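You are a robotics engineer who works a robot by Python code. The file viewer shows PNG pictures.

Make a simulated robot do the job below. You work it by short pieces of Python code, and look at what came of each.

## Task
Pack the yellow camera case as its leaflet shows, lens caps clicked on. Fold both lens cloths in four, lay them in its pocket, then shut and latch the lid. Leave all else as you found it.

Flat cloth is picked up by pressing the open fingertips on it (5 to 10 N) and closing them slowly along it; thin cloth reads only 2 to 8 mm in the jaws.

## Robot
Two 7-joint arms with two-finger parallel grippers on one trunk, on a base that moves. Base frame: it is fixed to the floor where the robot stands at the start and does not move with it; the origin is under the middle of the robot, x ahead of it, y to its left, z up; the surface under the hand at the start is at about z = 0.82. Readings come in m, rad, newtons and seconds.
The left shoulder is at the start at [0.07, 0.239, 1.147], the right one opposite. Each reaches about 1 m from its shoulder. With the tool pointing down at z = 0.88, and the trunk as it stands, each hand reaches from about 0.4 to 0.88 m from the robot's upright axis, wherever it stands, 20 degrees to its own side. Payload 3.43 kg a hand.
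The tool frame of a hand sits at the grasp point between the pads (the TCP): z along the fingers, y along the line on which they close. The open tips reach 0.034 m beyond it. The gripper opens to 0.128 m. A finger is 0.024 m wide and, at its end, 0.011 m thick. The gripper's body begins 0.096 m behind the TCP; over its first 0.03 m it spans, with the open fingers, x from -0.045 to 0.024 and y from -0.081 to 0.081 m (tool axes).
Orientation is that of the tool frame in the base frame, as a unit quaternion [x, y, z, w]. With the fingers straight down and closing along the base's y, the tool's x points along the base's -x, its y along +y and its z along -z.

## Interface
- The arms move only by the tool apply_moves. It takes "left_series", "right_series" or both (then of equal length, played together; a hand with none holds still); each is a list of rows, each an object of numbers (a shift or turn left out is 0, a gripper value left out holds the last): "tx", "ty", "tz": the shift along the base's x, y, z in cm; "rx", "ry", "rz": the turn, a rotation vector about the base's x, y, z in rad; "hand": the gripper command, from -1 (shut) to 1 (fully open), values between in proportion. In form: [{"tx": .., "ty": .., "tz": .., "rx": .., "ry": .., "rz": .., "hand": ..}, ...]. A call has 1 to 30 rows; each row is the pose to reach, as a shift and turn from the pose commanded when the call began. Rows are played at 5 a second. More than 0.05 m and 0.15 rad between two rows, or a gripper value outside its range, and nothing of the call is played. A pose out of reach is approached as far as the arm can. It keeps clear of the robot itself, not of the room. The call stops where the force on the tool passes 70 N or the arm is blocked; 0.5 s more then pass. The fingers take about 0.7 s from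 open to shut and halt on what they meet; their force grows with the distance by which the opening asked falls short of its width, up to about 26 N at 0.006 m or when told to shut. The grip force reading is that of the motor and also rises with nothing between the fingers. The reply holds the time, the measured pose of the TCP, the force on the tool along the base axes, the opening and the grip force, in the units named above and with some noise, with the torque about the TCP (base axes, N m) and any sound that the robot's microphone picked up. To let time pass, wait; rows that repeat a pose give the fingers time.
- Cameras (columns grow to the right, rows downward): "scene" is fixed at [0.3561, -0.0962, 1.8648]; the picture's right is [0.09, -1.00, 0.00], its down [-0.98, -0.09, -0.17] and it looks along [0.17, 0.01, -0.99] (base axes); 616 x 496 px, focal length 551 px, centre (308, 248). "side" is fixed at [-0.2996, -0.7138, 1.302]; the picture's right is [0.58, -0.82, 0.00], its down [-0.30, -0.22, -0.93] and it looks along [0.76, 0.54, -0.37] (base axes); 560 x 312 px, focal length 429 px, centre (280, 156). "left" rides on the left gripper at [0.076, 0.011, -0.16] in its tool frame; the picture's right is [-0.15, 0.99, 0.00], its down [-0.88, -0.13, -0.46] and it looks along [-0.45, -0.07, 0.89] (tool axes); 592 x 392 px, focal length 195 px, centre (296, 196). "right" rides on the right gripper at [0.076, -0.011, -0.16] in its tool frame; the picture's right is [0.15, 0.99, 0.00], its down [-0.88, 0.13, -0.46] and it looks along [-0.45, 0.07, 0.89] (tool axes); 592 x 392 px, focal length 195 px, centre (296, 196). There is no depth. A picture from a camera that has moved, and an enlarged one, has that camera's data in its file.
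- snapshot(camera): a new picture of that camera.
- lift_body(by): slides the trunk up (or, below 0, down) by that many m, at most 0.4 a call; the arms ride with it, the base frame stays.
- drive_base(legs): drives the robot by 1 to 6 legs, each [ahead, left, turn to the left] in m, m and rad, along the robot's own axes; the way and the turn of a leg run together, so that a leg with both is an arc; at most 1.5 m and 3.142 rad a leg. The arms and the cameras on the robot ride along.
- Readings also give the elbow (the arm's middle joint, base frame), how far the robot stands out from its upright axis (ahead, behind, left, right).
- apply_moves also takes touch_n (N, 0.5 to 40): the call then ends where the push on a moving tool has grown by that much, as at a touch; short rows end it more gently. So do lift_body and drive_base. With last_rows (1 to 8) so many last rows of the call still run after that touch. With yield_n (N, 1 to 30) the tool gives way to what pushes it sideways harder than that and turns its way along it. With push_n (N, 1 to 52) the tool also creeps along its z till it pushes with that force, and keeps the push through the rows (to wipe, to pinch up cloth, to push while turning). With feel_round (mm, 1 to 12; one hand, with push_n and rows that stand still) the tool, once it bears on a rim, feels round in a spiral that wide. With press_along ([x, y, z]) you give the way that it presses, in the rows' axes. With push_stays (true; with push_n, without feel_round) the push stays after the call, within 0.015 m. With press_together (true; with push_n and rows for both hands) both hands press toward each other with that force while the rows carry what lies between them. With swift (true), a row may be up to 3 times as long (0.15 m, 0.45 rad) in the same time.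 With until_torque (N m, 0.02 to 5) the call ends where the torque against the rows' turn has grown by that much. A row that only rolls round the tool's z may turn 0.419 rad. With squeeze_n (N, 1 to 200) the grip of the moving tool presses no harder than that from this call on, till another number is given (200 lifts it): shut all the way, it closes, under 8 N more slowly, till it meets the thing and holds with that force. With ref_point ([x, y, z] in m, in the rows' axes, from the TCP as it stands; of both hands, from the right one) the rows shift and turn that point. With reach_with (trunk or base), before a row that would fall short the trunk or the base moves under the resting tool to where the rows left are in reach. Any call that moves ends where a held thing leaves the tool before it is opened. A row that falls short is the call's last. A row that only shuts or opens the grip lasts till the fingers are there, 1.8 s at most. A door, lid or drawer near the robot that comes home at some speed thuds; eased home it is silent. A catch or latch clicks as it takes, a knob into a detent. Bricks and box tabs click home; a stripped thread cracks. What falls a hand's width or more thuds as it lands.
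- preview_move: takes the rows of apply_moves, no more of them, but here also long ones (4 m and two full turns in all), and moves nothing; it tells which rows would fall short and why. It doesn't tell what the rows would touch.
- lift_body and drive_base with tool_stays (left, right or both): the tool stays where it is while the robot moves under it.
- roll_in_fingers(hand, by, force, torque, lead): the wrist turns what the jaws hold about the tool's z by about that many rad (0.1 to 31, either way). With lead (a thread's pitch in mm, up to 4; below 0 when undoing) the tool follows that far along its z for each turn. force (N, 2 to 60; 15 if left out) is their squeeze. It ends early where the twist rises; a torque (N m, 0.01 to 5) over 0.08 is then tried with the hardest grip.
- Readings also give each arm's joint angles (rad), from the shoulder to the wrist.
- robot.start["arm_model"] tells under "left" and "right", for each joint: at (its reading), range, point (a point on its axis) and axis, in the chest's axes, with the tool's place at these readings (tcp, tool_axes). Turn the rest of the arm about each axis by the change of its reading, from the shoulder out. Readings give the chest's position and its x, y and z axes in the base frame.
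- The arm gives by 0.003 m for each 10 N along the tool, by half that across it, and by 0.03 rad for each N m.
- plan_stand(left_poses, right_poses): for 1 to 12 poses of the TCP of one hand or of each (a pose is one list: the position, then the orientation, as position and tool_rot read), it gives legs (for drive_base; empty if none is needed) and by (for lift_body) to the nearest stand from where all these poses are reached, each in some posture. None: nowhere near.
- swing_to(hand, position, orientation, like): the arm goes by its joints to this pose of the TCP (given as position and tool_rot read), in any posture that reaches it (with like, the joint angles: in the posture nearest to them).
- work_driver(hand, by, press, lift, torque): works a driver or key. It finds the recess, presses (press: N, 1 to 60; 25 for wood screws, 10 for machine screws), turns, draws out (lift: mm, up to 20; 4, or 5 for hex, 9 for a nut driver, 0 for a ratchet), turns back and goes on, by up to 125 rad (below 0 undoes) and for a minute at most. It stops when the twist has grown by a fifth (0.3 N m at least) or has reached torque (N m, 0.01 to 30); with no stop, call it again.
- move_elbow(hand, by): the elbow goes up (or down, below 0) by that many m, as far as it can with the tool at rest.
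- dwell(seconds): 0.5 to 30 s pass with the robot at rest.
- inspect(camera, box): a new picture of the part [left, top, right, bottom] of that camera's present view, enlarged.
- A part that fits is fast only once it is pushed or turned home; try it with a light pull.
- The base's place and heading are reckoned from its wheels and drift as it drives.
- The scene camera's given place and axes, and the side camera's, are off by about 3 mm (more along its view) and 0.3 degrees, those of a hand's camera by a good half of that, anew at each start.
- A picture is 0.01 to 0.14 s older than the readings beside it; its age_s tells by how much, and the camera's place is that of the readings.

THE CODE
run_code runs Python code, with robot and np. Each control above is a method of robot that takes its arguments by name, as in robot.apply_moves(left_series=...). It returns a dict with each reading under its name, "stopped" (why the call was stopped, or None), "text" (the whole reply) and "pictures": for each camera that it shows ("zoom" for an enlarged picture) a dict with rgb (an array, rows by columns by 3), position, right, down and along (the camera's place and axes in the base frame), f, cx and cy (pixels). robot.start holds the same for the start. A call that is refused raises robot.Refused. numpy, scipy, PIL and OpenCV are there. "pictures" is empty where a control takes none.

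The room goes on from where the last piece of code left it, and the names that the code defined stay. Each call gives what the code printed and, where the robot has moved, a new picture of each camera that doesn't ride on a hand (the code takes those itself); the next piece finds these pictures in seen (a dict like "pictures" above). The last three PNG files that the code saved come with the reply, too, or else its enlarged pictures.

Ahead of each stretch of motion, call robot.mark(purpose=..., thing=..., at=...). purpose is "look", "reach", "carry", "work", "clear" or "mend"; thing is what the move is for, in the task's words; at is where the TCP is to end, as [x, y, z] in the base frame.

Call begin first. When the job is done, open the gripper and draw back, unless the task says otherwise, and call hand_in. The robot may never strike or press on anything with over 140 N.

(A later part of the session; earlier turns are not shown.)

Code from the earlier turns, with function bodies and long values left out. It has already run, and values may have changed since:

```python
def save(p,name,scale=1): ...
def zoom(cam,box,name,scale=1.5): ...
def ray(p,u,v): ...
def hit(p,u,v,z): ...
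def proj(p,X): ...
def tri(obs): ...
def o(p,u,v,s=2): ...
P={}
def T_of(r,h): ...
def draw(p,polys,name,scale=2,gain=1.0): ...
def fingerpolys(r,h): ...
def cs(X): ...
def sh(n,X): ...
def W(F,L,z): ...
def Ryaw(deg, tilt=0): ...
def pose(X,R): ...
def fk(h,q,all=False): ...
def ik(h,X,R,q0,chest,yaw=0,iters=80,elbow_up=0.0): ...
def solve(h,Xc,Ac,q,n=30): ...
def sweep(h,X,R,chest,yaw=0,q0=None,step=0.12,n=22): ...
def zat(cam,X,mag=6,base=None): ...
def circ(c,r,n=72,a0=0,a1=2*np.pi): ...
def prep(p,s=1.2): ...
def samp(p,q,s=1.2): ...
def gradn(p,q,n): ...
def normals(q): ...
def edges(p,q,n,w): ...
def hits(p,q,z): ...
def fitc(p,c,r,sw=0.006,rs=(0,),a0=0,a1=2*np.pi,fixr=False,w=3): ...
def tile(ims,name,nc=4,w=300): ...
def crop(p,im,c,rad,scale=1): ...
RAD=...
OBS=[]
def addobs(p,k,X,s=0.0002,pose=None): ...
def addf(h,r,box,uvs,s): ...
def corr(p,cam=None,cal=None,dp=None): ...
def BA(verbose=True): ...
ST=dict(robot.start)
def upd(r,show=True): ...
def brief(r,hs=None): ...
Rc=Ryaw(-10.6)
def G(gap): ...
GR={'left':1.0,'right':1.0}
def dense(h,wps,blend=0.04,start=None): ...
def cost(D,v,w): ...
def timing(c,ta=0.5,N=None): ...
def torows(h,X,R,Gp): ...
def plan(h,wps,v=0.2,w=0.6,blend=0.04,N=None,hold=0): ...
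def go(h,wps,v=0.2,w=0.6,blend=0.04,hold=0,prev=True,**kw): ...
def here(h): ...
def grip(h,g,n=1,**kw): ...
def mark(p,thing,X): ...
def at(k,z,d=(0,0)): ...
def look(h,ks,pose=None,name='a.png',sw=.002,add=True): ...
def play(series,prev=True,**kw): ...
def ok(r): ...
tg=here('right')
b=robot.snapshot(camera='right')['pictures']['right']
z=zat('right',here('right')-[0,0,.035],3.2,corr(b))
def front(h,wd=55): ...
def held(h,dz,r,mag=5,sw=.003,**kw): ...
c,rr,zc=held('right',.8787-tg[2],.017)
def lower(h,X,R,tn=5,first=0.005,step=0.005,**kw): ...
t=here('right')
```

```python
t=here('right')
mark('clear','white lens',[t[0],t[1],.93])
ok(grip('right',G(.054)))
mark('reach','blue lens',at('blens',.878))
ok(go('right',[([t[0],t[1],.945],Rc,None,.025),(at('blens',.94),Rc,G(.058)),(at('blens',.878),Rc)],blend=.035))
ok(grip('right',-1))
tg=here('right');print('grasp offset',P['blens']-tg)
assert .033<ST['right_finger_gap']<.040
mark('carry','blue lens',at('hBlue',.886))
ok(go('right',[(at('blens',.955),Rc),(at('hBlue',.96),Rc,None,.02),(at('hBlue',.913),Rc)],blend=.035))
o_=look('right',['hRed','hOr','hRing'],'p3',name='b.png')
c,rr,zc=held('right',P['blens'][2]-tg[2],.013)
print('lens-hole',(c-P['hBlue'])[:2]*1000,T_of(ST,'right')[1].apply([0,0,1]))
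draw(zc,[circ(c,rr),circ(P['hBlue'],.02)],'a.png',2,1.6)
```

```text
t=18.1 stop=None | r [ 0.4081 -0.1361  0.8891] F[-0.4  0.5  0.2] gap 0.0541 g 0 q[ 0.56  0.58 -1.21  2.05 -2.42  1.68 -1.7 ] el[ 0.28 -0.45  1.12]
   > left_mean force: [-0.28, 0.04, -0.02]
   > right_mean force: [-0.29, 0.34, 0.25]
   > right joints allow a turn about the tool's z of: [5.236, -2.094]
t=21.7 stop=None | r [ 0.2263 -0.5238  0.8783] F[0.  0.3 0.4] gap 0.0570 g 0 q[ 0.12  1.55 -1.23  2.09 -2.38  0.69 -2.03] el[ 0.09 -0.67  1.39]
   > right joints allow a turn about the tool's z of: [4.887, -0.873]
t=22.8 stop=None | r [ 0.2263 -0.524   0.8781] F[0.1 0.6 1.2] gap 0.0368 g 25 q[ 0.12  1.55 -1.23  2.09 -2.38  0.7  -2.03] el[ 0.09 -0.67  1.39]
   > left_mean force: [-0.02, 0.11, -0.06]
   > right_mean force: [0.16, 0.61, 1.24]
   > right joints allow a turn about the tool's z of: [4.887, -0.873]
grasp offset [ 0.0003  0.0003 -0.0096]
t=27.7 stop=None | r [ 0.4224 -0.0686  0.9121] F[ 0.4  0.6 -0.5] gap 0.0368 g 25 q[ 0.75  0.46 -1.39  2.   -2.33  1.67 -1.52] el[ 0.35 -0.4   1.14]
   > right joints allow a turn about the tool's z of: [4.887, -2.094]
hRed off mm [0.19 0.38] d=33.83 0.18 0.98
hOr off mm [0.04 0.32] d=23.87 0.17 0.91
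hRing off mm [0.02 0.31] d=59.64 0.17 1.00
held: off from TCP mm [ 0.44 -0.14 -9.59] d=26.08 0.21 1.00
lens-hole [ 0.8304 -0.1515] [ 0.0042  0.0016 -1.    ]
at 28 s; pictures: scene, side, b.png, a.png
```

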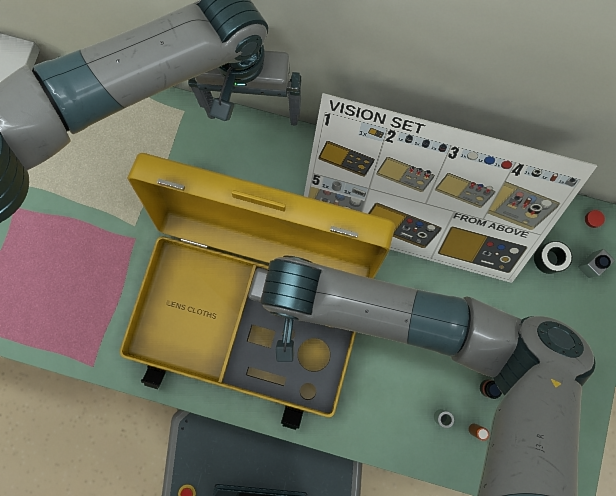

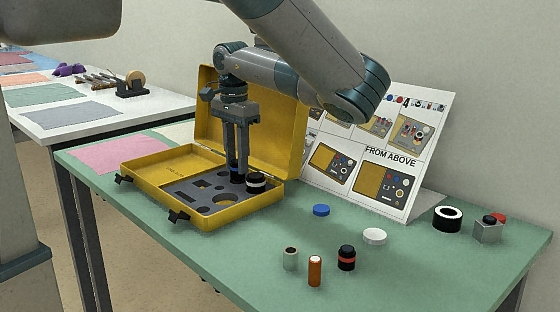

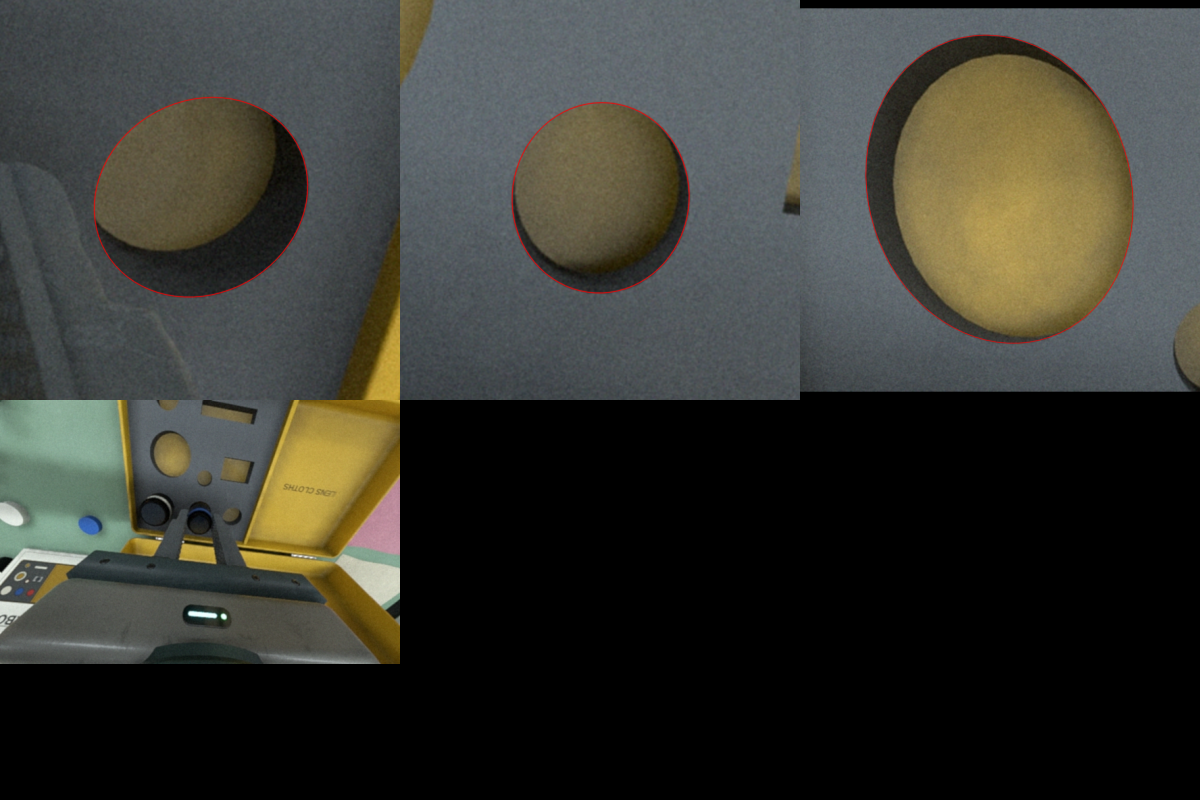

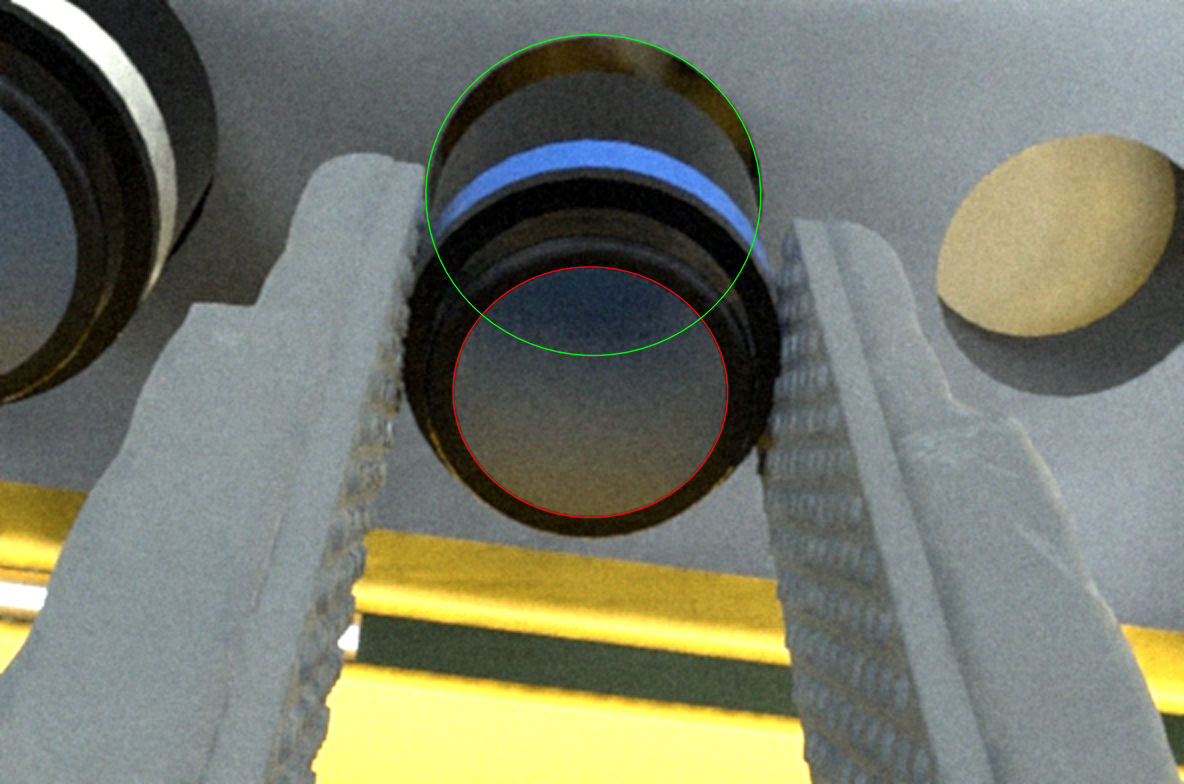

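```python
t=here('right')
r=lower('right',[t[0]-.0008,t[1]+.0004,.8835],Rc,first=.002)
t=here('right');assert abs(t[2]-(tg[2]+.008))<.002
mark('clear','blue lens',[t[0],t[1],.93])
ok(grip('right',G(.045)))
mark('reach','red lens',at('rlens',.876))
ok(go('right',[([t[0],t[1],.948],Rc,None,.02),(at('rlens',.94),Rc,G(.052)),(at('rlens',.876),Rc)],blend=.035))
ok(grip('right',-1))
tg=here('right');print('grasp offset',P['rlens']-tg)
assert .027<ST['right_finger_gap']<.034
mark('carry','red lens',at('hRed',.884))
ok(go('right',[(at('rlens',.96),Rc),(at('hRed',.958),Rc,None,.02),(at('hRed',.911,(-.0005,.0003)),Rc)],blend=.035))
o_=look('right',['hOr','hRing'],'p4',name='b.png')
c,rr,zc=held('right',P['rlens'][2]-tg[2],.010)
print('lens-hole',(c-P['hRed'])[:2]*1000,T_of(ST,'right')[1].apply([0,0,1]))
draw(zc,[circ(c,rr),circ(P['hRed'],.017)],'a.png',2,1.6)
```

```text
t=29.9 stop=stopped in row 7 (right hand): the force on the tool changed by as much as was asked; the commanded pose now lies on the row's line, as far along as the tool got | r [ 0.4219 -0.0682  0.887 ] F[-0.5  0.8  1. ] gap 0.0368 g 26 q[ 0.73  0.45 -1.41  1.95 -2.36  1.62 -1.54] el[ 0.34 -0.4   1.13]
   > right joints allow a turn about the tool's z of: [5.061, -2.094]
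   > stopped in row 7 (right hand): the force on the tool changed by as much as was asked; the commanded pose now lies on the row's line, as far along as the tool got
t=30.5 stop=None | r [ 0.4218 -0.068   0.8871] F[0.  0.6 0.7] gap 0.0449 g 0 q[ 0.73  0.45 -1.41  1.95 -2.36  1.62 -1.54] el[ 0.34 -0.4   1.13]
   > left_mean force: [-0.06, 0.2, 0.15]
   > right_mean force: [-0.04, 0.71, 0.88]
   > right joints allow a turn about the tool's z of: [5.061, -2.094]
t=34.2 stop=None | r [ 0.3005 -0.4331  0.8756] F[0.2 0.1 0.5] gap 0.0508 g 0 q[ 0.48  1.34 -1.39  2.14 -2.34  1.02 -1.94] el[ 0.14 -0.65  1.31]
   > right joints allow a turn about the tool's z of: [6.283, -1.047]
t=34.8 stop=None | r [ 0.3004 -0.4331  0.8755] F[ 0.4 -0.6  0.9] gap 0.0304 g 26 q[ 0.48  1.34 -1.39  2.14 -2.35  1.02 -1.94] el[ 0.14 -0.65  1.31]
   > left_mean force: [0.3, 0.25, 0.01]
   > right_mean force: [0.19, -0.13, 0.62]
   > right joints allow a turn about the tool's z of: [6.283, -1.047]
grasp offset [ 0.0001  0.0006 -0.0151]
t=38.7 stop=None | r [ 0.4328 -0.0099  0.9116] F[0.1 0.3 0.3] gap 0.0304 g 26 q[ 0.83  0.32 -1.46  1.89 -2.29  1.64 -1.45] el[ 0.38 -0.34  1.15]
   > right joints allow a turn about the tool's z of: [4.887, -2.094]
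hOr off mm [0.02 0.56] d=23.77 0.17 0.90
hRing off mm [0.05 0.65] d=59.59 0.19 1.00
held: off from TCP mm [  0.06  -0.02 -15.05] d=20.10 0.23 1.00
lens-hole [-0.1116  0.7139] [ 0.0024  0.0038 -1.    ]
at 39 s; pictures: scene, side, b.png, a.png
```

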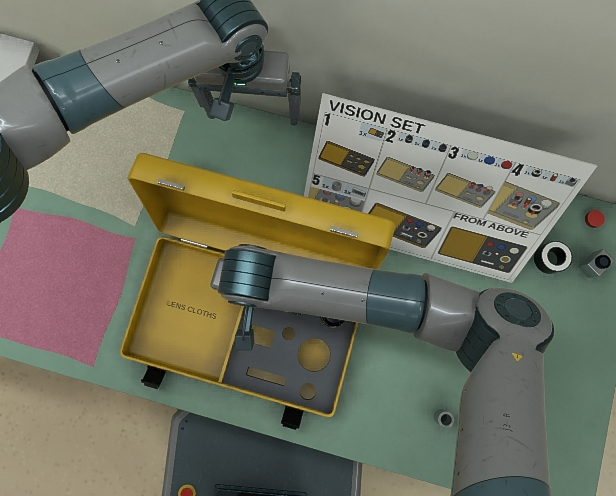

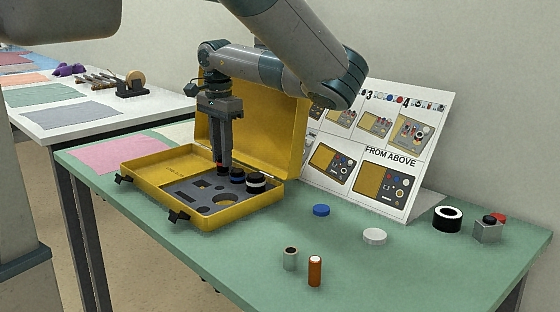

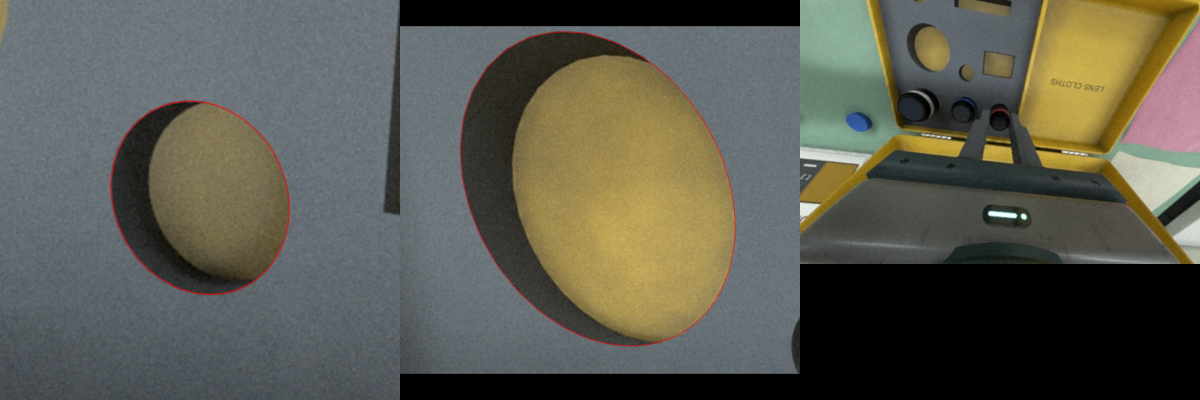

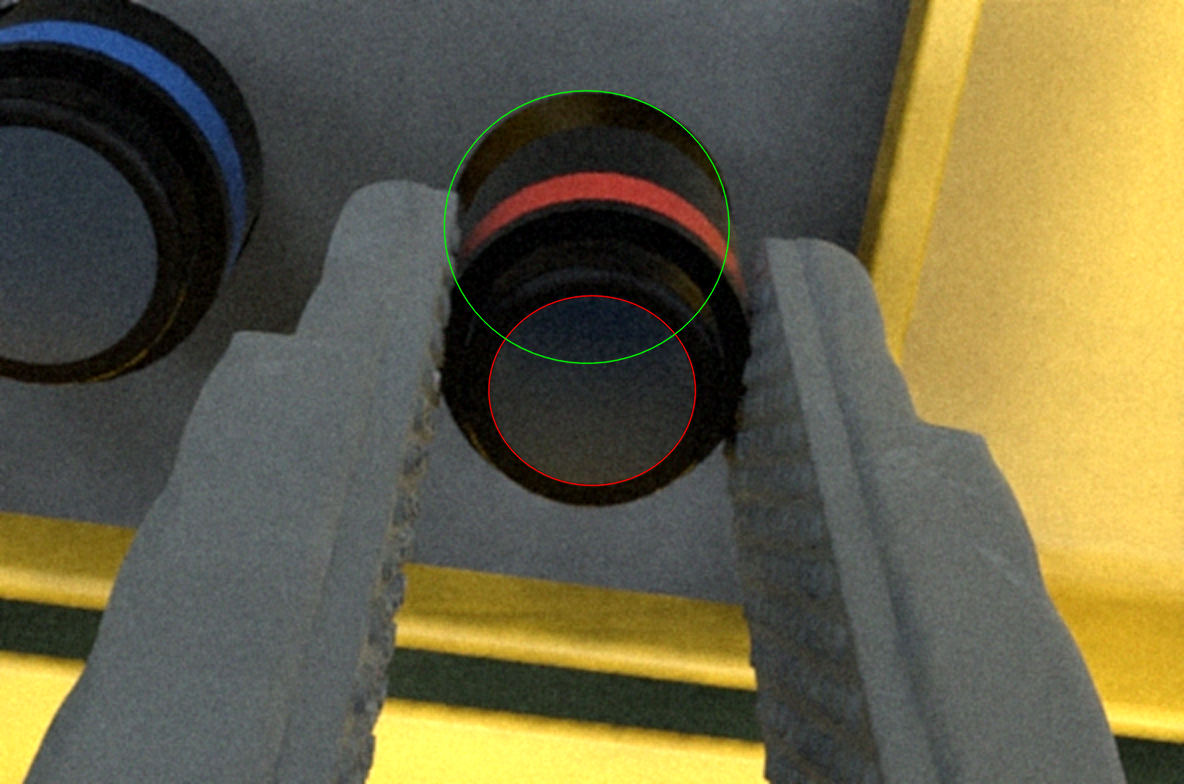

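```python
t=here('right')
r=lower('right',[t[0],t[1]-.0002,.881],Rc,first=.003)
t=here('right');assert abs(t[2]-(tg[2]+.008))<.002
mark('clear','red lens',[t[0],t[1],.93])
ok(grip('right',G(.039)))
P['Lw']=at('hWhite',.8865);P['Lb']=at('hBlue',.8765);P['Lr']=at('hRed',.8685);RAD.update(Lw=.017,Lb=.013,Lr=.010)
o_=look('right',['Lr','Lb','Lw','hOr'],'p5',name='b.png')
mark('reach','white lens cap',at('wcap',.856))
ok(go('right',[([t[0],t[1],.945],Rc,None,.02),(at('wcap',.945,(-.01,.08)),Rc,G(.06),.06),(at('wcap',.90),Rc,G(.066)),(at('wcap',.856),Rc)],blend=.025))
ok(grip('right',-1))
tg=here('right');print('grasp offset',P['wcap']-tg)
def fixed(cam,ks,name='c.png',add=True,sw=.002):
    b=robot.snapshot(camera=cam)['pictures'][cam];b['cam']=cam;bc=corr(b);ims=[];out={}
    for k in ks:
        z=zat(cam,P[k],6,bc);zc=corr(z);c,r,e,f=fitc(zc,P[k],RAD[k],sw=sw,w=2)
        print(cam,k,'off mm',np.round((c-P[k])[:2]*1000,2),'d=%.2f'%(r*2000),'%.2f %.2f'%(e,f));out[k]=(c,r,zc)
        if add and f>.7 and e<.4 and abs(r-RAD[k])<.0005:
            u,v=proj(zc,c);OBS.append(dict(p={a:z[a] for a in('position','right','down','along','f','cx','cy')},cam=cam,k=k,u=u,v=v,s=.00015,pose=None))
        ims.append(crop(zc,draw(zc,[circ(c,r)],None,2,1.4),c,RAD[k]+.015,2))
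    tile(ims,name,3,400);return out
fixed('scene',['Lr','Lb','Lw']);fixed('side',['Lr','Lb','Lw'],'a.png')
BA()
```

```text
t=40.9 stop=stopped in row 7 (right hand): the force on the tool changed by as much as was asked; the commanded pose now lies on the row's line, as far along as the tool got | r [ 0.4324 -0.0101  0.8841] F[0.1 1.8 0.7] gap 0.0304 g 26 q[ 0.8   0.32 -1.49  1.83 -2.32  1.59 -1.48] el[ 0.37 -0.34  1.14]
   > right joints allow a turn about the tool's z of: [5.061, -2.094]
   > stopped in row 7 (right hand): the force on the tool changed by as much as was asked; the commanded pose now lies on the row's line, as far along as the tool got
t=41.4 stop=None | r [ 0.4322 -0.0095  0.8842] F[-0.2  0.9  0.8] gap 0.0393 g 0 q[ 0.8   0.32 -1.49  1.83 -2.32  1.59 -1.48] el[ 0.37 -0.34  1.14]
   > left_mean force: [0.08, 0.24, 0.22]
   > right_mean force: [-0.04, 1.29, 0.72]
   > right joints allow a turn about the tool's z of: [5.061, -2.094]
Lr off mm [-0.24  0.39] d=20.16 0.15 1.00
Lb off mm [0.68 0.06] d=26.13 0.11 1.00
Lw off mm [ 0.29 -0.33] d=34.02 0.14 1.00
hOr off mm [0.04 0.2 ] d=23.83 0.13 0.88
t=45.2 stop=None | r [ 0.4174 -0.4374  0.8554] F[ 0.2  0.4 -0.6] gap 0.0665 g 0 q[ 0.68  1.17 -1.42  1.85 -2.14  1.05 -2.15] el[ 0.2  -0.62  1.28]
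   > right joints allow a turn about the tool's z of: [6.109, -0.873]
t=46.2 stop=None | r [ 0.4169 -0.4373  0.8554] F[0.2 0.3 0.9] gap 0.0453 g 26 q[ 0.68  1.17 -1.41  1.85 -2.14  1.05 -2.14] el[ 0.2  -0.62  1.28]
   > left_mean force: [0.18, 0.3, 0.26]
   > right_mean force: [0.05, 0.3, 0.56]
   > right joints allow a turn about the tool's z of: [6.109, -0.873]
grasp offset [ 0.0004  0.001  -0.0235]
scene Lr off mm [-0.35  0.16] d=20.08 0.10 1.00
scene Lb off mm [ 0.63 -0.1 ] d=26.06 0.10 1.00
scene Lw off mm [ 0.33 -0.51] d=34.05 0.13 1.00
side Lr off mm [-0.36  0.24] d=19.94 0.23 0.82
side Lb off mm [1.7  0.87] d=27.91 0.50 0.86
side Lw off mm [1.19 0.23] d=35.98 0.68 0.82
scene [ 1.   0.6 -0.9] [-0.18 -0.14  0.04]
side [-1.3  0.  -0.4] [-0.02 -0.23  0.06]
left [ 2.2 -0.2  2.5] [-0.01  0.08 -0.04]
right [1.3 0.2 0.2] [-0.03 -0.07 -0.06]
p1 [-0.4 -0.1 -0. ] [-0.01  0.02 -0.01]
p2 [-0.2 -0.1 -0.3] [-0.01  0.01  0.01]
p3 [ 0.  -0.  -0.2] [-0.    0.    0.01]
p4 [-0.  -0.2  0.2] [-0.01  0.    0.  ]
p5 [-0.   0.1 -0.1] [0.   0.   0.01]
start [0.7 0.4 0.4] [ 0.02 -0.05 -0.02]
pad [ 0.0007 -0.    ] rms 0.3187749536581905
Lb [ 0.4227 -0.0684  0.8764] case axes [0.4281 0.0097 0.8764]
Lr [ 0.4327 -0.0102  0.8684] case axes [0.4273 0.0688 0.8684]
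Lw [ 0.4096 -0.1367  0.8863] case axes [ 0.4277 -0.0598  0.8863]
bcap [ 0.4481 -0.2932  0.8318] case axes [ 0.494  -0.2067  0.8318]
blens [ 0.2266 -0.5236  0.8683] case axes [ 0.3182 -0.4736  0.8683]
camlens [ 0.5466 -0.6207  0.8683] case axes [ 0.6506 -0.5107  0.8683]
hBlue [ 0.4221 -0.0683  0.8481] case axes [0.4275 0.0097 0.8481]
hOr [ 0.367  -0.0584  0.8481] case axes [0.3715 0.0094 0.8481]
hRed [ 0.4331 -0.0103  0.8482] case axes [0.4277 0.0687 0.8482]
hRing [ 0.3333 -0.1075  0.8481] case axes [ 0.3473 -0.045   0.8481]
hTube [ 0.2681 -0.1024  0.8481] case axes [ 0.2822 -0.0518  0.8481]
hWhite [ 0.4093 -0.1362  0.8481] case axes [ 0.4273 -0.0593  0.8481]
orange [ 0.2253 -0.4098  0.8723] case axes [ 0.2962 -0.3619  0.8723]
rcap [ 0.6364 -0.6254  0.8317] case axes [ 0.7397 -0.499   0.8317]
ring [ 0.5516 -0.5409  0.8543] case axes [ 0.641  -0.4314  0.8543]
rlens [ 0.3005 -0.4324  0.8603] case axes [ 0.3743 -0.3704  0.8603]
tube [ 0.2418 -0.3493  0.8561] case axes [ 0.3014 -0.2994  0.8561]
wcap [ 0.4173 -0.4362  0.8317] case axes [ 0.4898 -0.3529  0.8317]
wlens [ 0.4005 -0.6158  0.8783] case axes [ 0.506  -0.5326  0.8783]
at 46 s; pictures: scene, side, b.png, c.png, a.png
```

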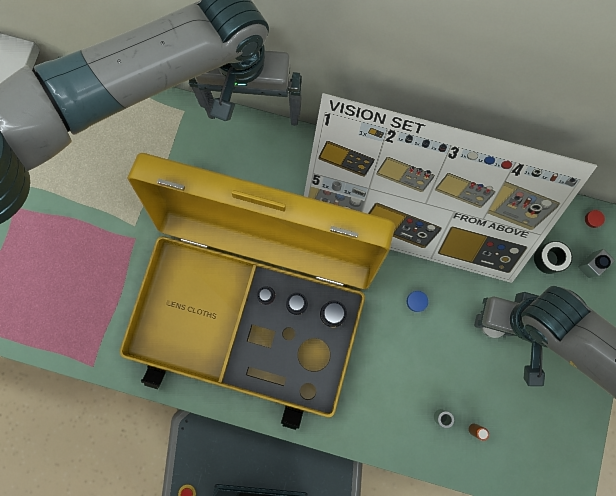

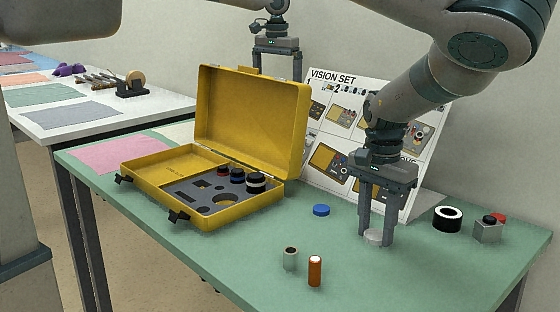

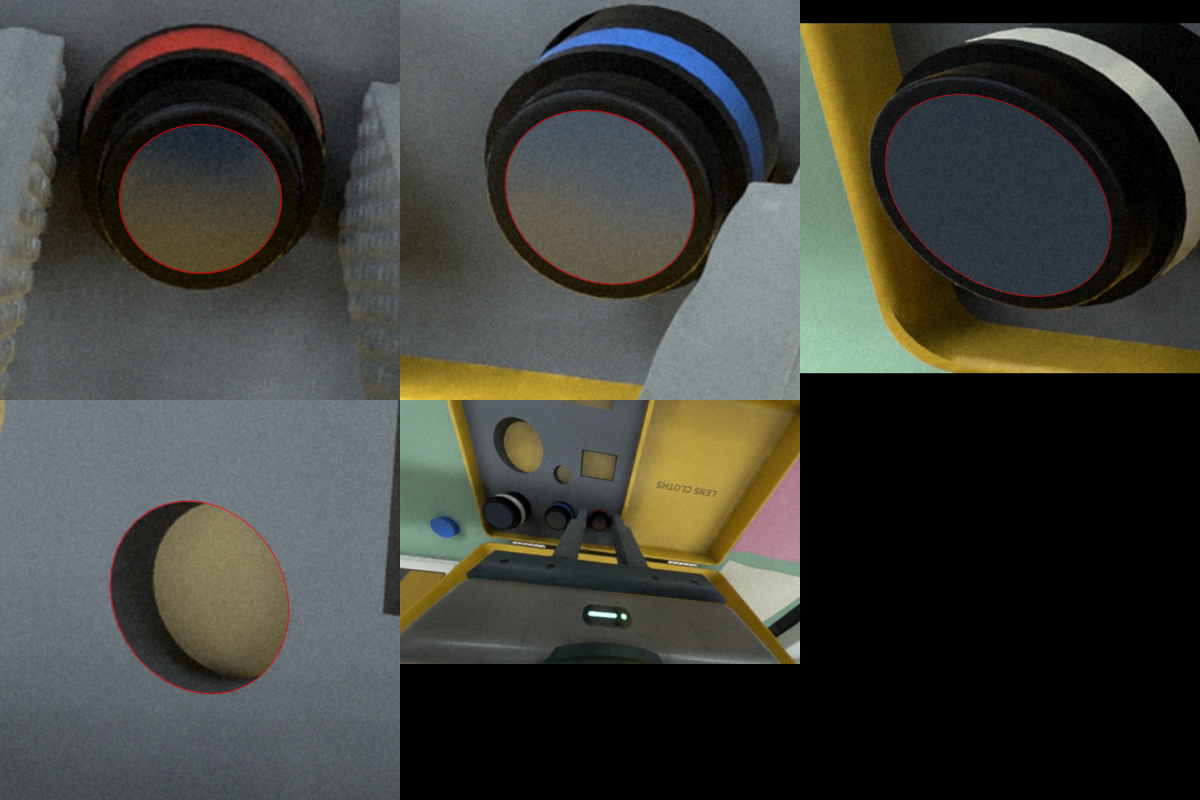

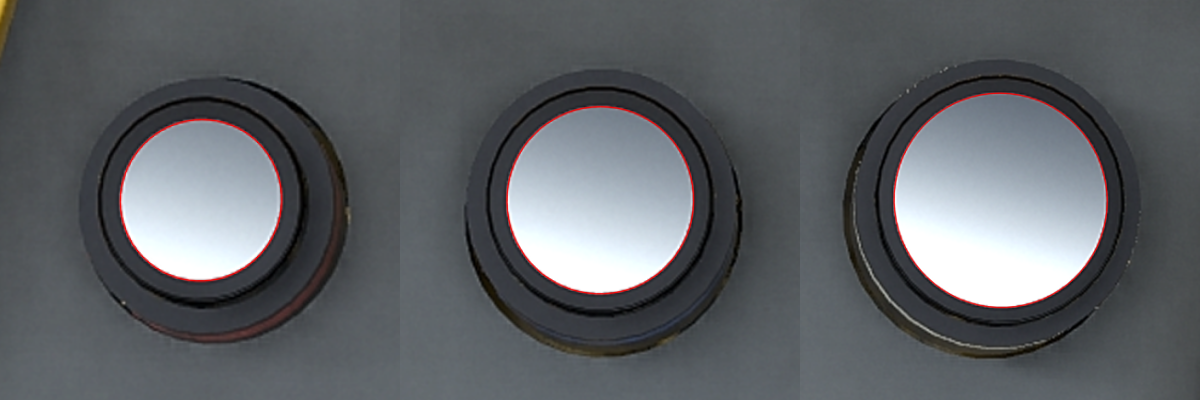

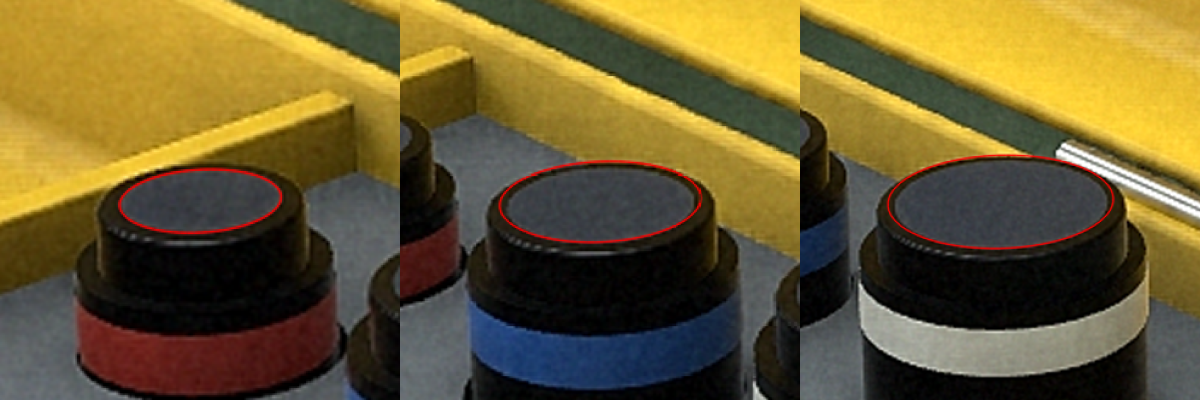

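```python
mark('carry','white lens cap',at('Lw',.9135))
ok(go('right',[(at('wcap',.945),Rc,None,.07),(at('Lw',.95),Rc,None,.03),(at('Lw',.927,(-.0003,0)),Rc)],blend=.035))
o_=look('right',['Lb','hOr','hRing'],'p6',name='b.png')
c,rr,zc=held('right',P['wcap'][2]-tg[2],.0234)
print('cap-lens',(c-P['Lw'])[:2]*1000,T_of(ST,'right')[1].apply([0,0,1]))
draw(zc,[circ(c,rr),circ(at('Lw',.875),.023),circ(at('Lw',.878),.023)],'a.png',2,1.3)
zs_=corr(zat('side',P['Lw'],6));draw(zs_,[circ(c,rr),circ(at('Lw',.886),.02)],'c.png',2,1.5);
```

```text
t=49.2 stop=None | r [ 0.4097 -0.1365  0.9272] F[0.3 0.2 0.4] gap 0.0453 g 26 q[ 0.81  0.63 -1.44  2.12 -2.27  1.6  -1.52] el[ 0.34 -0.47  1.18]
   > right joints allow a turn about the tool's z of: [4.887, -2.094]
Lb off mm [0.13 0.06] d=26.08 0.20 0.84
hOr off mm [0.11 0.06] d=23.79 0.17 0.96
hRing off mm [0.1  0.02] d=59.66 0.18 0.98
held: off from TCP mm [  0.44  -0.11 -23.72] d=46.73 0.31 0.84
cap-lens [0.5269 0.079 ] [ 0.  0. -1.]
at 49 s; pictures: scene, side, b.png, a.png, c.png
```

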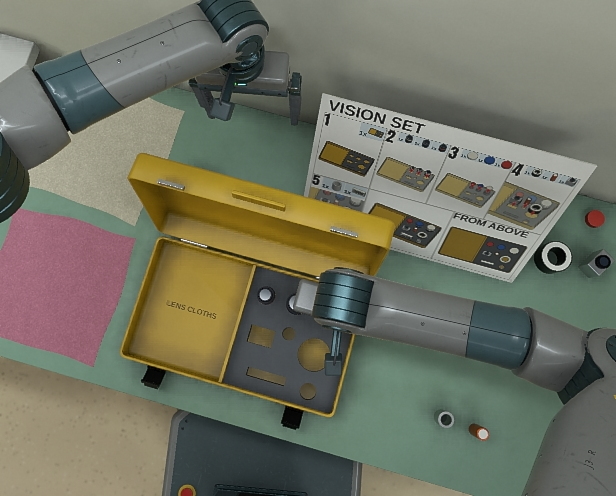

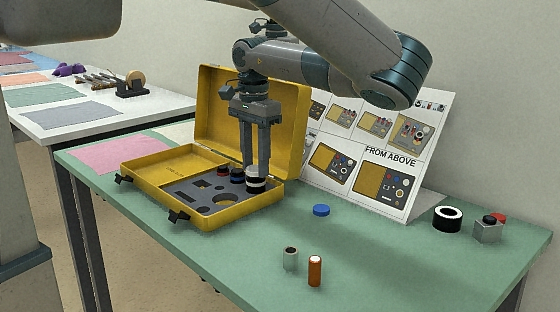

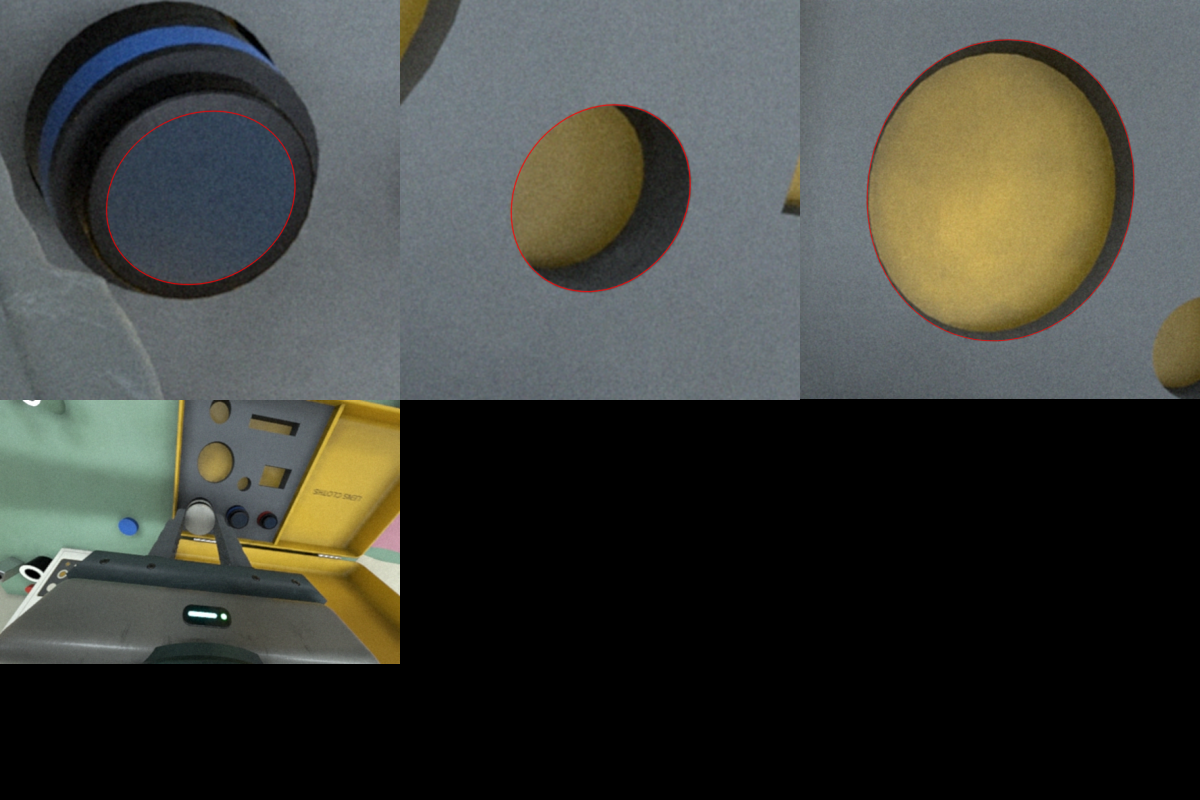

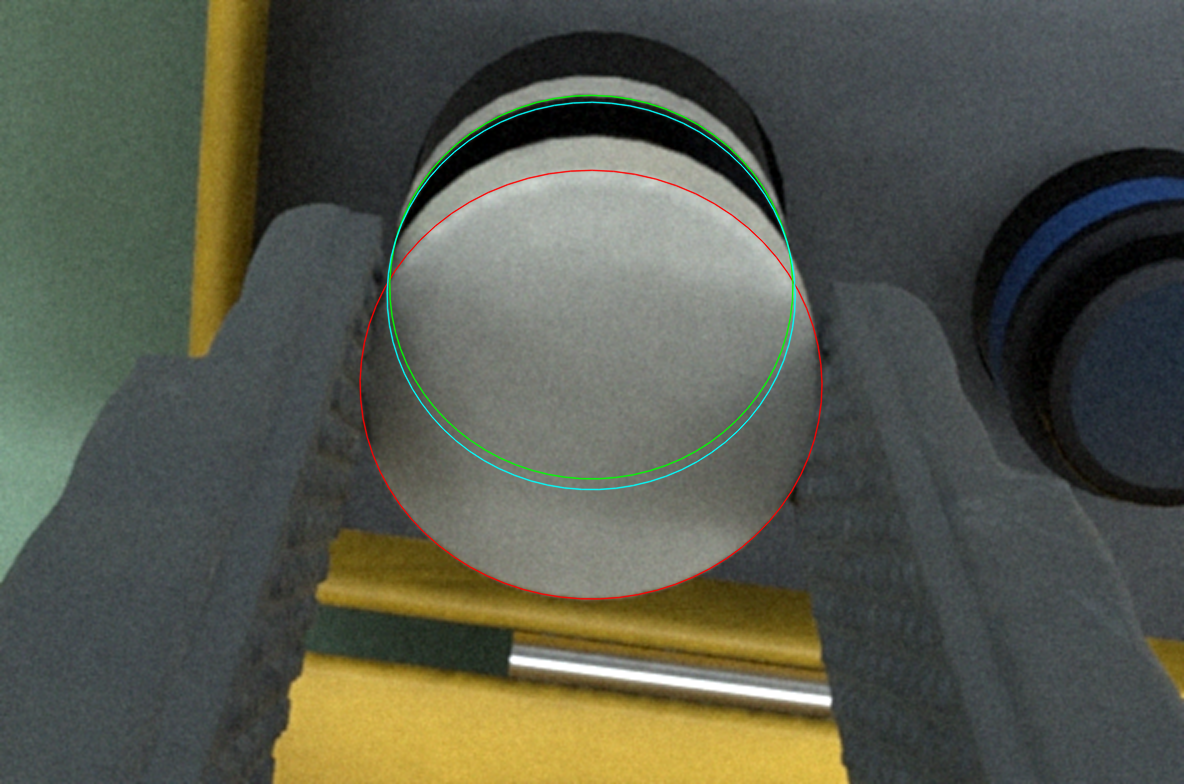

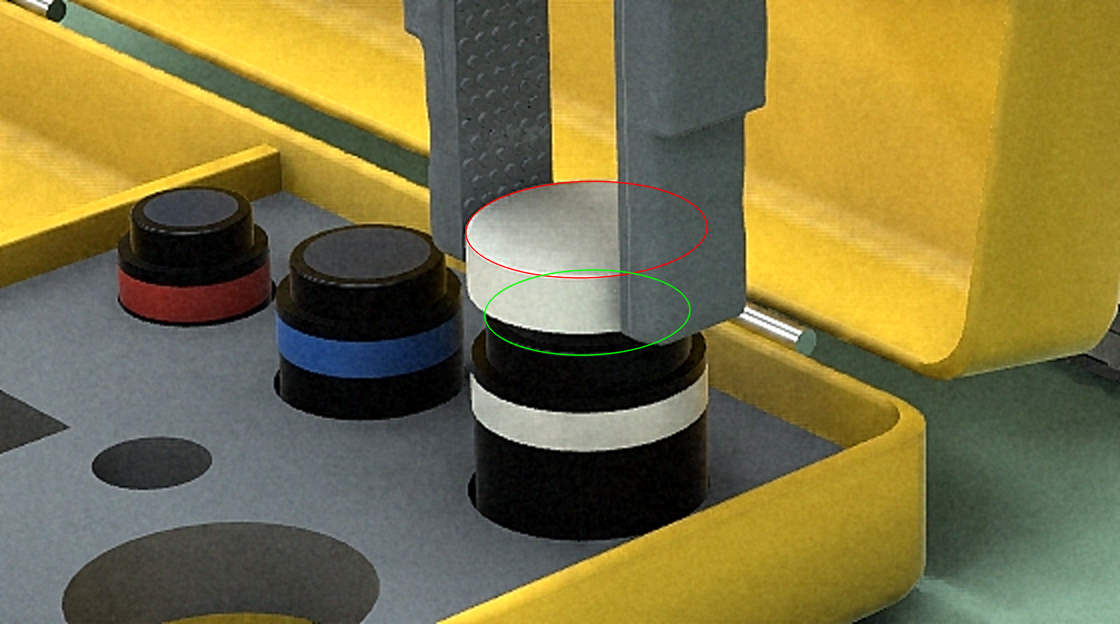

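```python
t=here('right')
mark('work','white lens cap',at('Lw',.9135))
r=lower('right',[t[0]-.0004,t[1],.906],Rc,tn=20,first=.003,step=.003)
print(r['text'])
zs_=corr(zat('side',P['Lw'],6));draw(zs_,[circ(at('Lw',.890),.0235)],'c.png',2,1.5);
```

```text
t=51.1 stop=None | r [ 0.4098 -0.1363  0.9135] F[-2.3 -1.1 18.3] gap 0.0453 g 27 q[ 0.79  0.63 -1.45  2.09 -2.28  1.57 -1.53] el[ 0.33 -0.46  1.17]
   > right joints allow a turn about the tool's z of: [5.061, -2.094]
   > heard: snap
time: 51.1
left_position: [0.7215, 0.0288, 1.018]
left_tool_rot: [0.0, 1.0, 0.001, -0.001]
left_ft_force: [0.0, -0.1, 0.2]
left_torque: [0.03, 0.01, -0.01]
left_finger_gap: 0.1281
left_finger_force: 0.0
left_joint angles: [1.356, 0.136, -1.662, 1.012, 1.45, -1.358, 0.899]
left_elbow: [0.488, 0.266, 1.332]
right_position: [0.4098, -0.1363, 0.9135]
right_tool_rot: [0.092, 0.996, 0.0, -0.001]
right_ft_force: [-2.3, -1.1, 18.3]
right_torque: [-0.17, 0.17, 0.0]
right_finger_gap: 0.0453
right_finger_force: 26.7
right_joint angles: [0.792, 0.628, -1.45, 2.093, -2.285, 1.571, -1.534]
right_elbow: [0.333, -0.465, 1.172]
right joints allow a turn about the tool's z of: [5.061, -2.094]
trunk travel left (down, up): [-0.906, 0.034]
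robot x, y, heading: [-0.0009, 0.0013, 0.001]
stands out: [0.78, 0.3, 0.34, 0.54]
chest position: [0.0045, -0.001, 1.4259]
chest axes: [[1.0, 0.0, -0.0031], [0.0, 1.0, 0.0007], [0.0031, -0.0007, 1.0]]
heard: snap
at 51 s; pictures: scene, side, c.png
```

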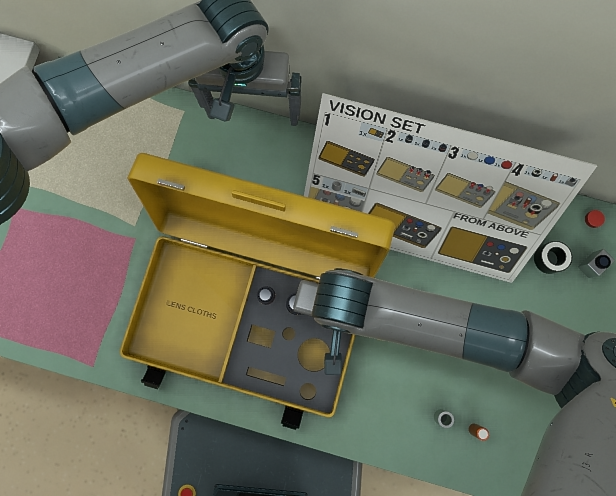

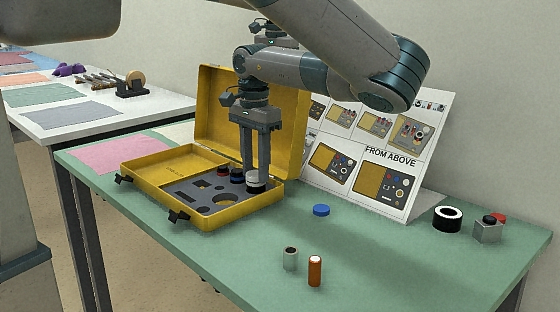

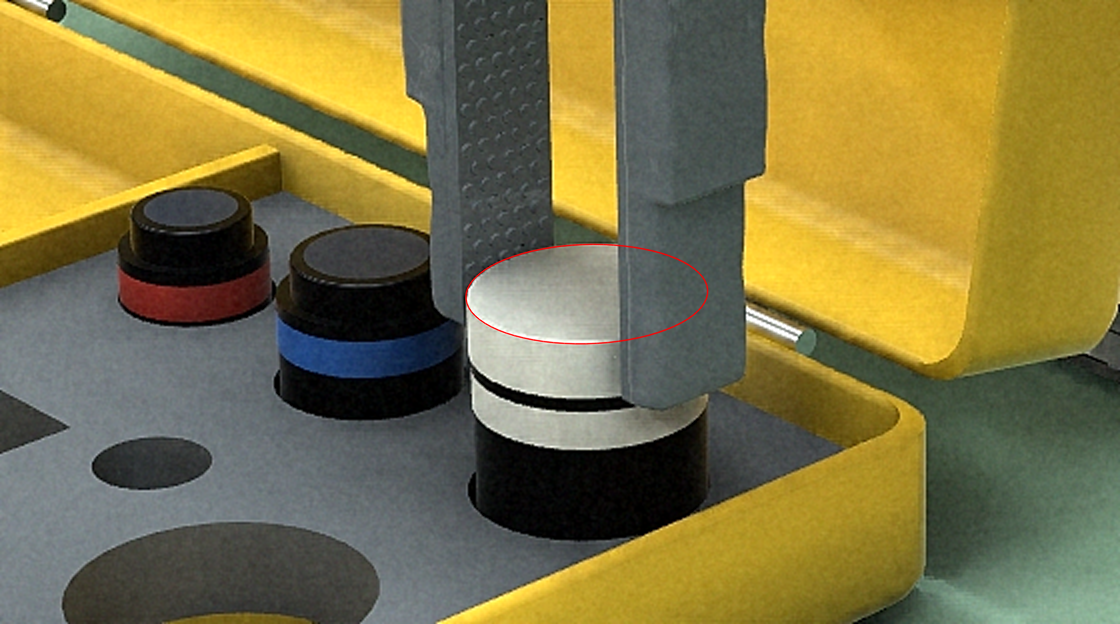

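```python
def rel(h,ds,g=None,**kw):
    g=GR[h] if g is None else g
    r=upd(robot.apply_moves(**{h+'_series':[dict(tx=float(d[0]*100),ty=float(d[1]*100),tz=float(d[2]*100),hand=float(g)) for d in ds]},**kw));GR[h]=g;return r
r=rel('right',[(0,0,.006),(0,0,.0105)])
zs_=corr(zat('side',P['Lw'],6));draw(zs_,[circ(at('Lw',.867),.023)],'c.png',2,1.5);
```

```text
t=52.0 stop=None | r [ 0.4096 -0.1358  0.9162] F[ 0.1  0.5 -1.2] gap 0.0453 g 26 q[ 0.8   0.63 -1.45  2.1  -2.28  1.58 -1.52] el[ 0.33 -0.46  1.17]
   > right joints allow a turn about the tool's z of: [5.061, -2.094]
at 52 s; pictures: scene, side, c.png
```

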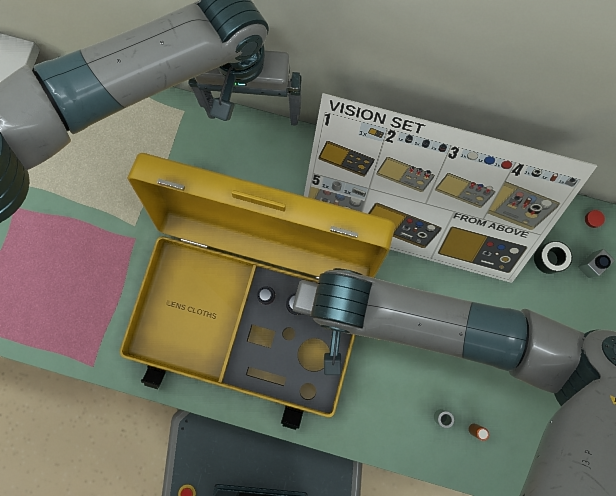

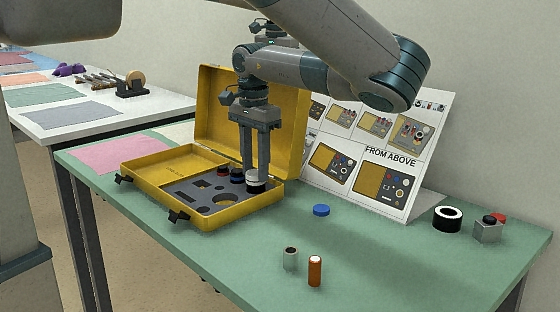

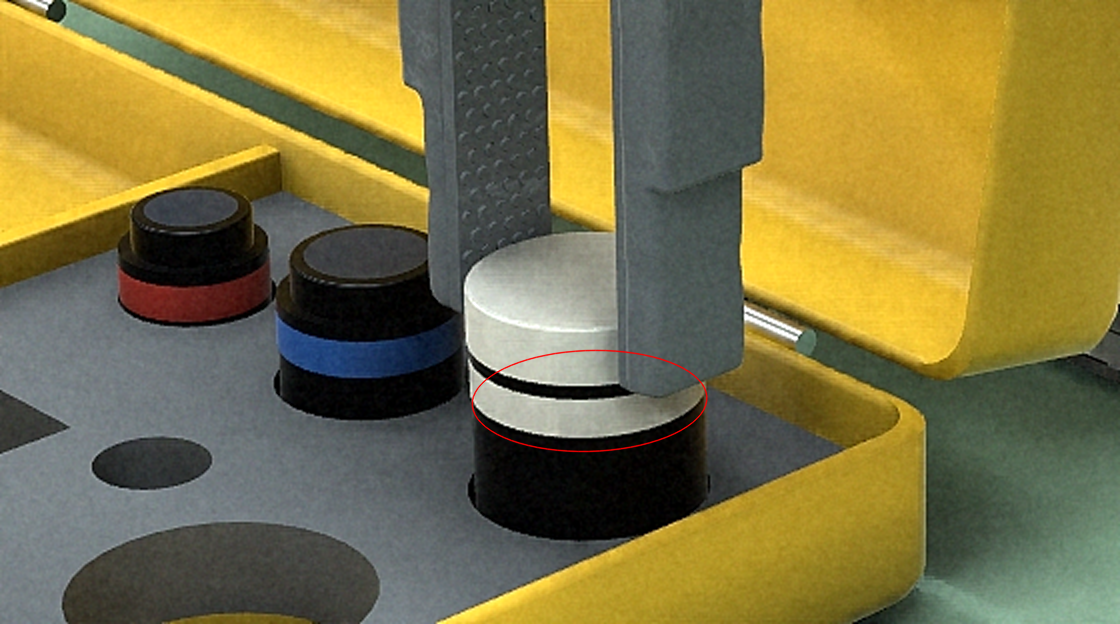

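```python
rel('right',[(0,0,-.003)])
t=here('right')
mark('clear','white lens cap',[t[0],t[1],.94])
ok(grip('right',G(.056)))
mark('reach','blue lens cap',at('bcap',.856))
ok(go('right',[([t[0],t[1],.948],Rc,None,.015),(W(.45,-.195,.94),Rc,G(.058),.04),(at('bcap',.90),Rc,None,.02),(at('bcap',.856,(0,.0003)),Rc)],blend=.025))
ok(grip('right',-1))
tg=here('right');print('grasp offset',P['bcap']-tg)
assert .034<ST['right_finger_gap']<.041
fixed('scene',['Lr','Lb'],add=False)
mark('carry','blue lens cap',at('Lb',.9035))
ok(go('right',[(at('bcap',.905),Rc,None,.025),(W(.435,-.17,.95),Rc,None,.04),(at('Lb',.95),Rc,None,.02),(at('Lb',.917,(-.0003,0)),Rc)],blend=.035))
o_=look('right',['Lr','hOr','hRing'],'p7',name='b.png')
c,rr,zc=held('right',P['bcap'][2]-tg[2],.0194)
print('cap-lens',(c-P['Lb'])[:2]*1000,T_of(ST,'right')[1].apply([0,0,1]))
draw(zc,[circ(c,rr),circ(at('Lb',.865),.019)],'a.png',2,1.3);
```

```text
t=52.6 stop=None | r [ 0.4097 -0.1365  0.9137] F[0.2 0.1 0.1] gap 0.0453 g 26 q[ 0.79  0.63 -1.45  2.1  -2.29  1.58 -1.53] el[ 0.33 -0.46  1.17]
   > right joints allow a turn about the tool's z of: [5.061, -2.094]
t=53.2 stop=None | r [ 0.4096 -0.1361  0.9139] F[0.2 0.4 0.7] gap 0.0564 g 0 q[ 0.79  0.63 -1.45  2.1  -2.29  1.58 -1.53] el[ 0.33 -0.46  1.17]
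   > left_mean force: [0.1, 0.13, 0.29]
   > right_mean force: [0.02, 0.43, 0.51]
   > right joints allow a turn about the tool's z of: [5.061, -2.094]
t=55.6 stop=None | r [ 0.4475 -0.2939  0.8558] F[0.7 0.3 0.2] gap 0.0564 g 0 q[ 0.74  0.9  -1.43  1.9  -2.24  1.26 -1.89] el[ 0.27 -0.56  1.22]
   > right joints allow a turn about the tool's z of: [5.76, -1.222]
t=56.5 stop=None | r [ 0.4476 -0.2935  0.8554] F[0.2 0.2 0.5] gap 0.0377 g 26 q[ 0.74  0.91 -1.43  1.91 -2.24  1.26 -1.88] el[ 0.27 -0.56  1.22]
   > left_mean force: [0.13, 0.06, 0.24]
   > right_mean force: [0.41, 0.24, 0.51]
   > right joints allow a turn about the tool's z of: [5.76, -1.222]
grasp offset [ 0.0005  0.0003 -0.0236]
scene Lr off mm [ 0.01 -0.02] d=20.10 0.12 1.00
scene Lb off mm [0.01 0.02] d=26.06 0.11 1.00
t=59.3 stop=None | r [ 0.4225 -0.068   0.9176] F[0.1 0.8 0.4] gap 0.0377 g 26 q[ 0.83  0.46 -1.47  2.   -2.27  1.63 -1.47] el[ 0.37 -0.4   1.16]
   > right joints allow a turn about the tool's z of: [4.887, -2.094]
Lr off mm [ 0.13 -0.02] d=20.08 0.25 0.93
hOr off mm [ 0.1  -0.09] d=23.82 0.17 0.88
hRing off mm [ 0.12 -0.05] d=59.61 0.20 1.00
held: off from TCP mm [ -2.92  -0.04 -23.58] d=38.69 0.67 0.48
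cap-lens [-3.1274  0.4084] [-0.0025 -0.0058 -1.    ]
at 59 s; pictures: scene, side, c.png, b.png, a.png
```

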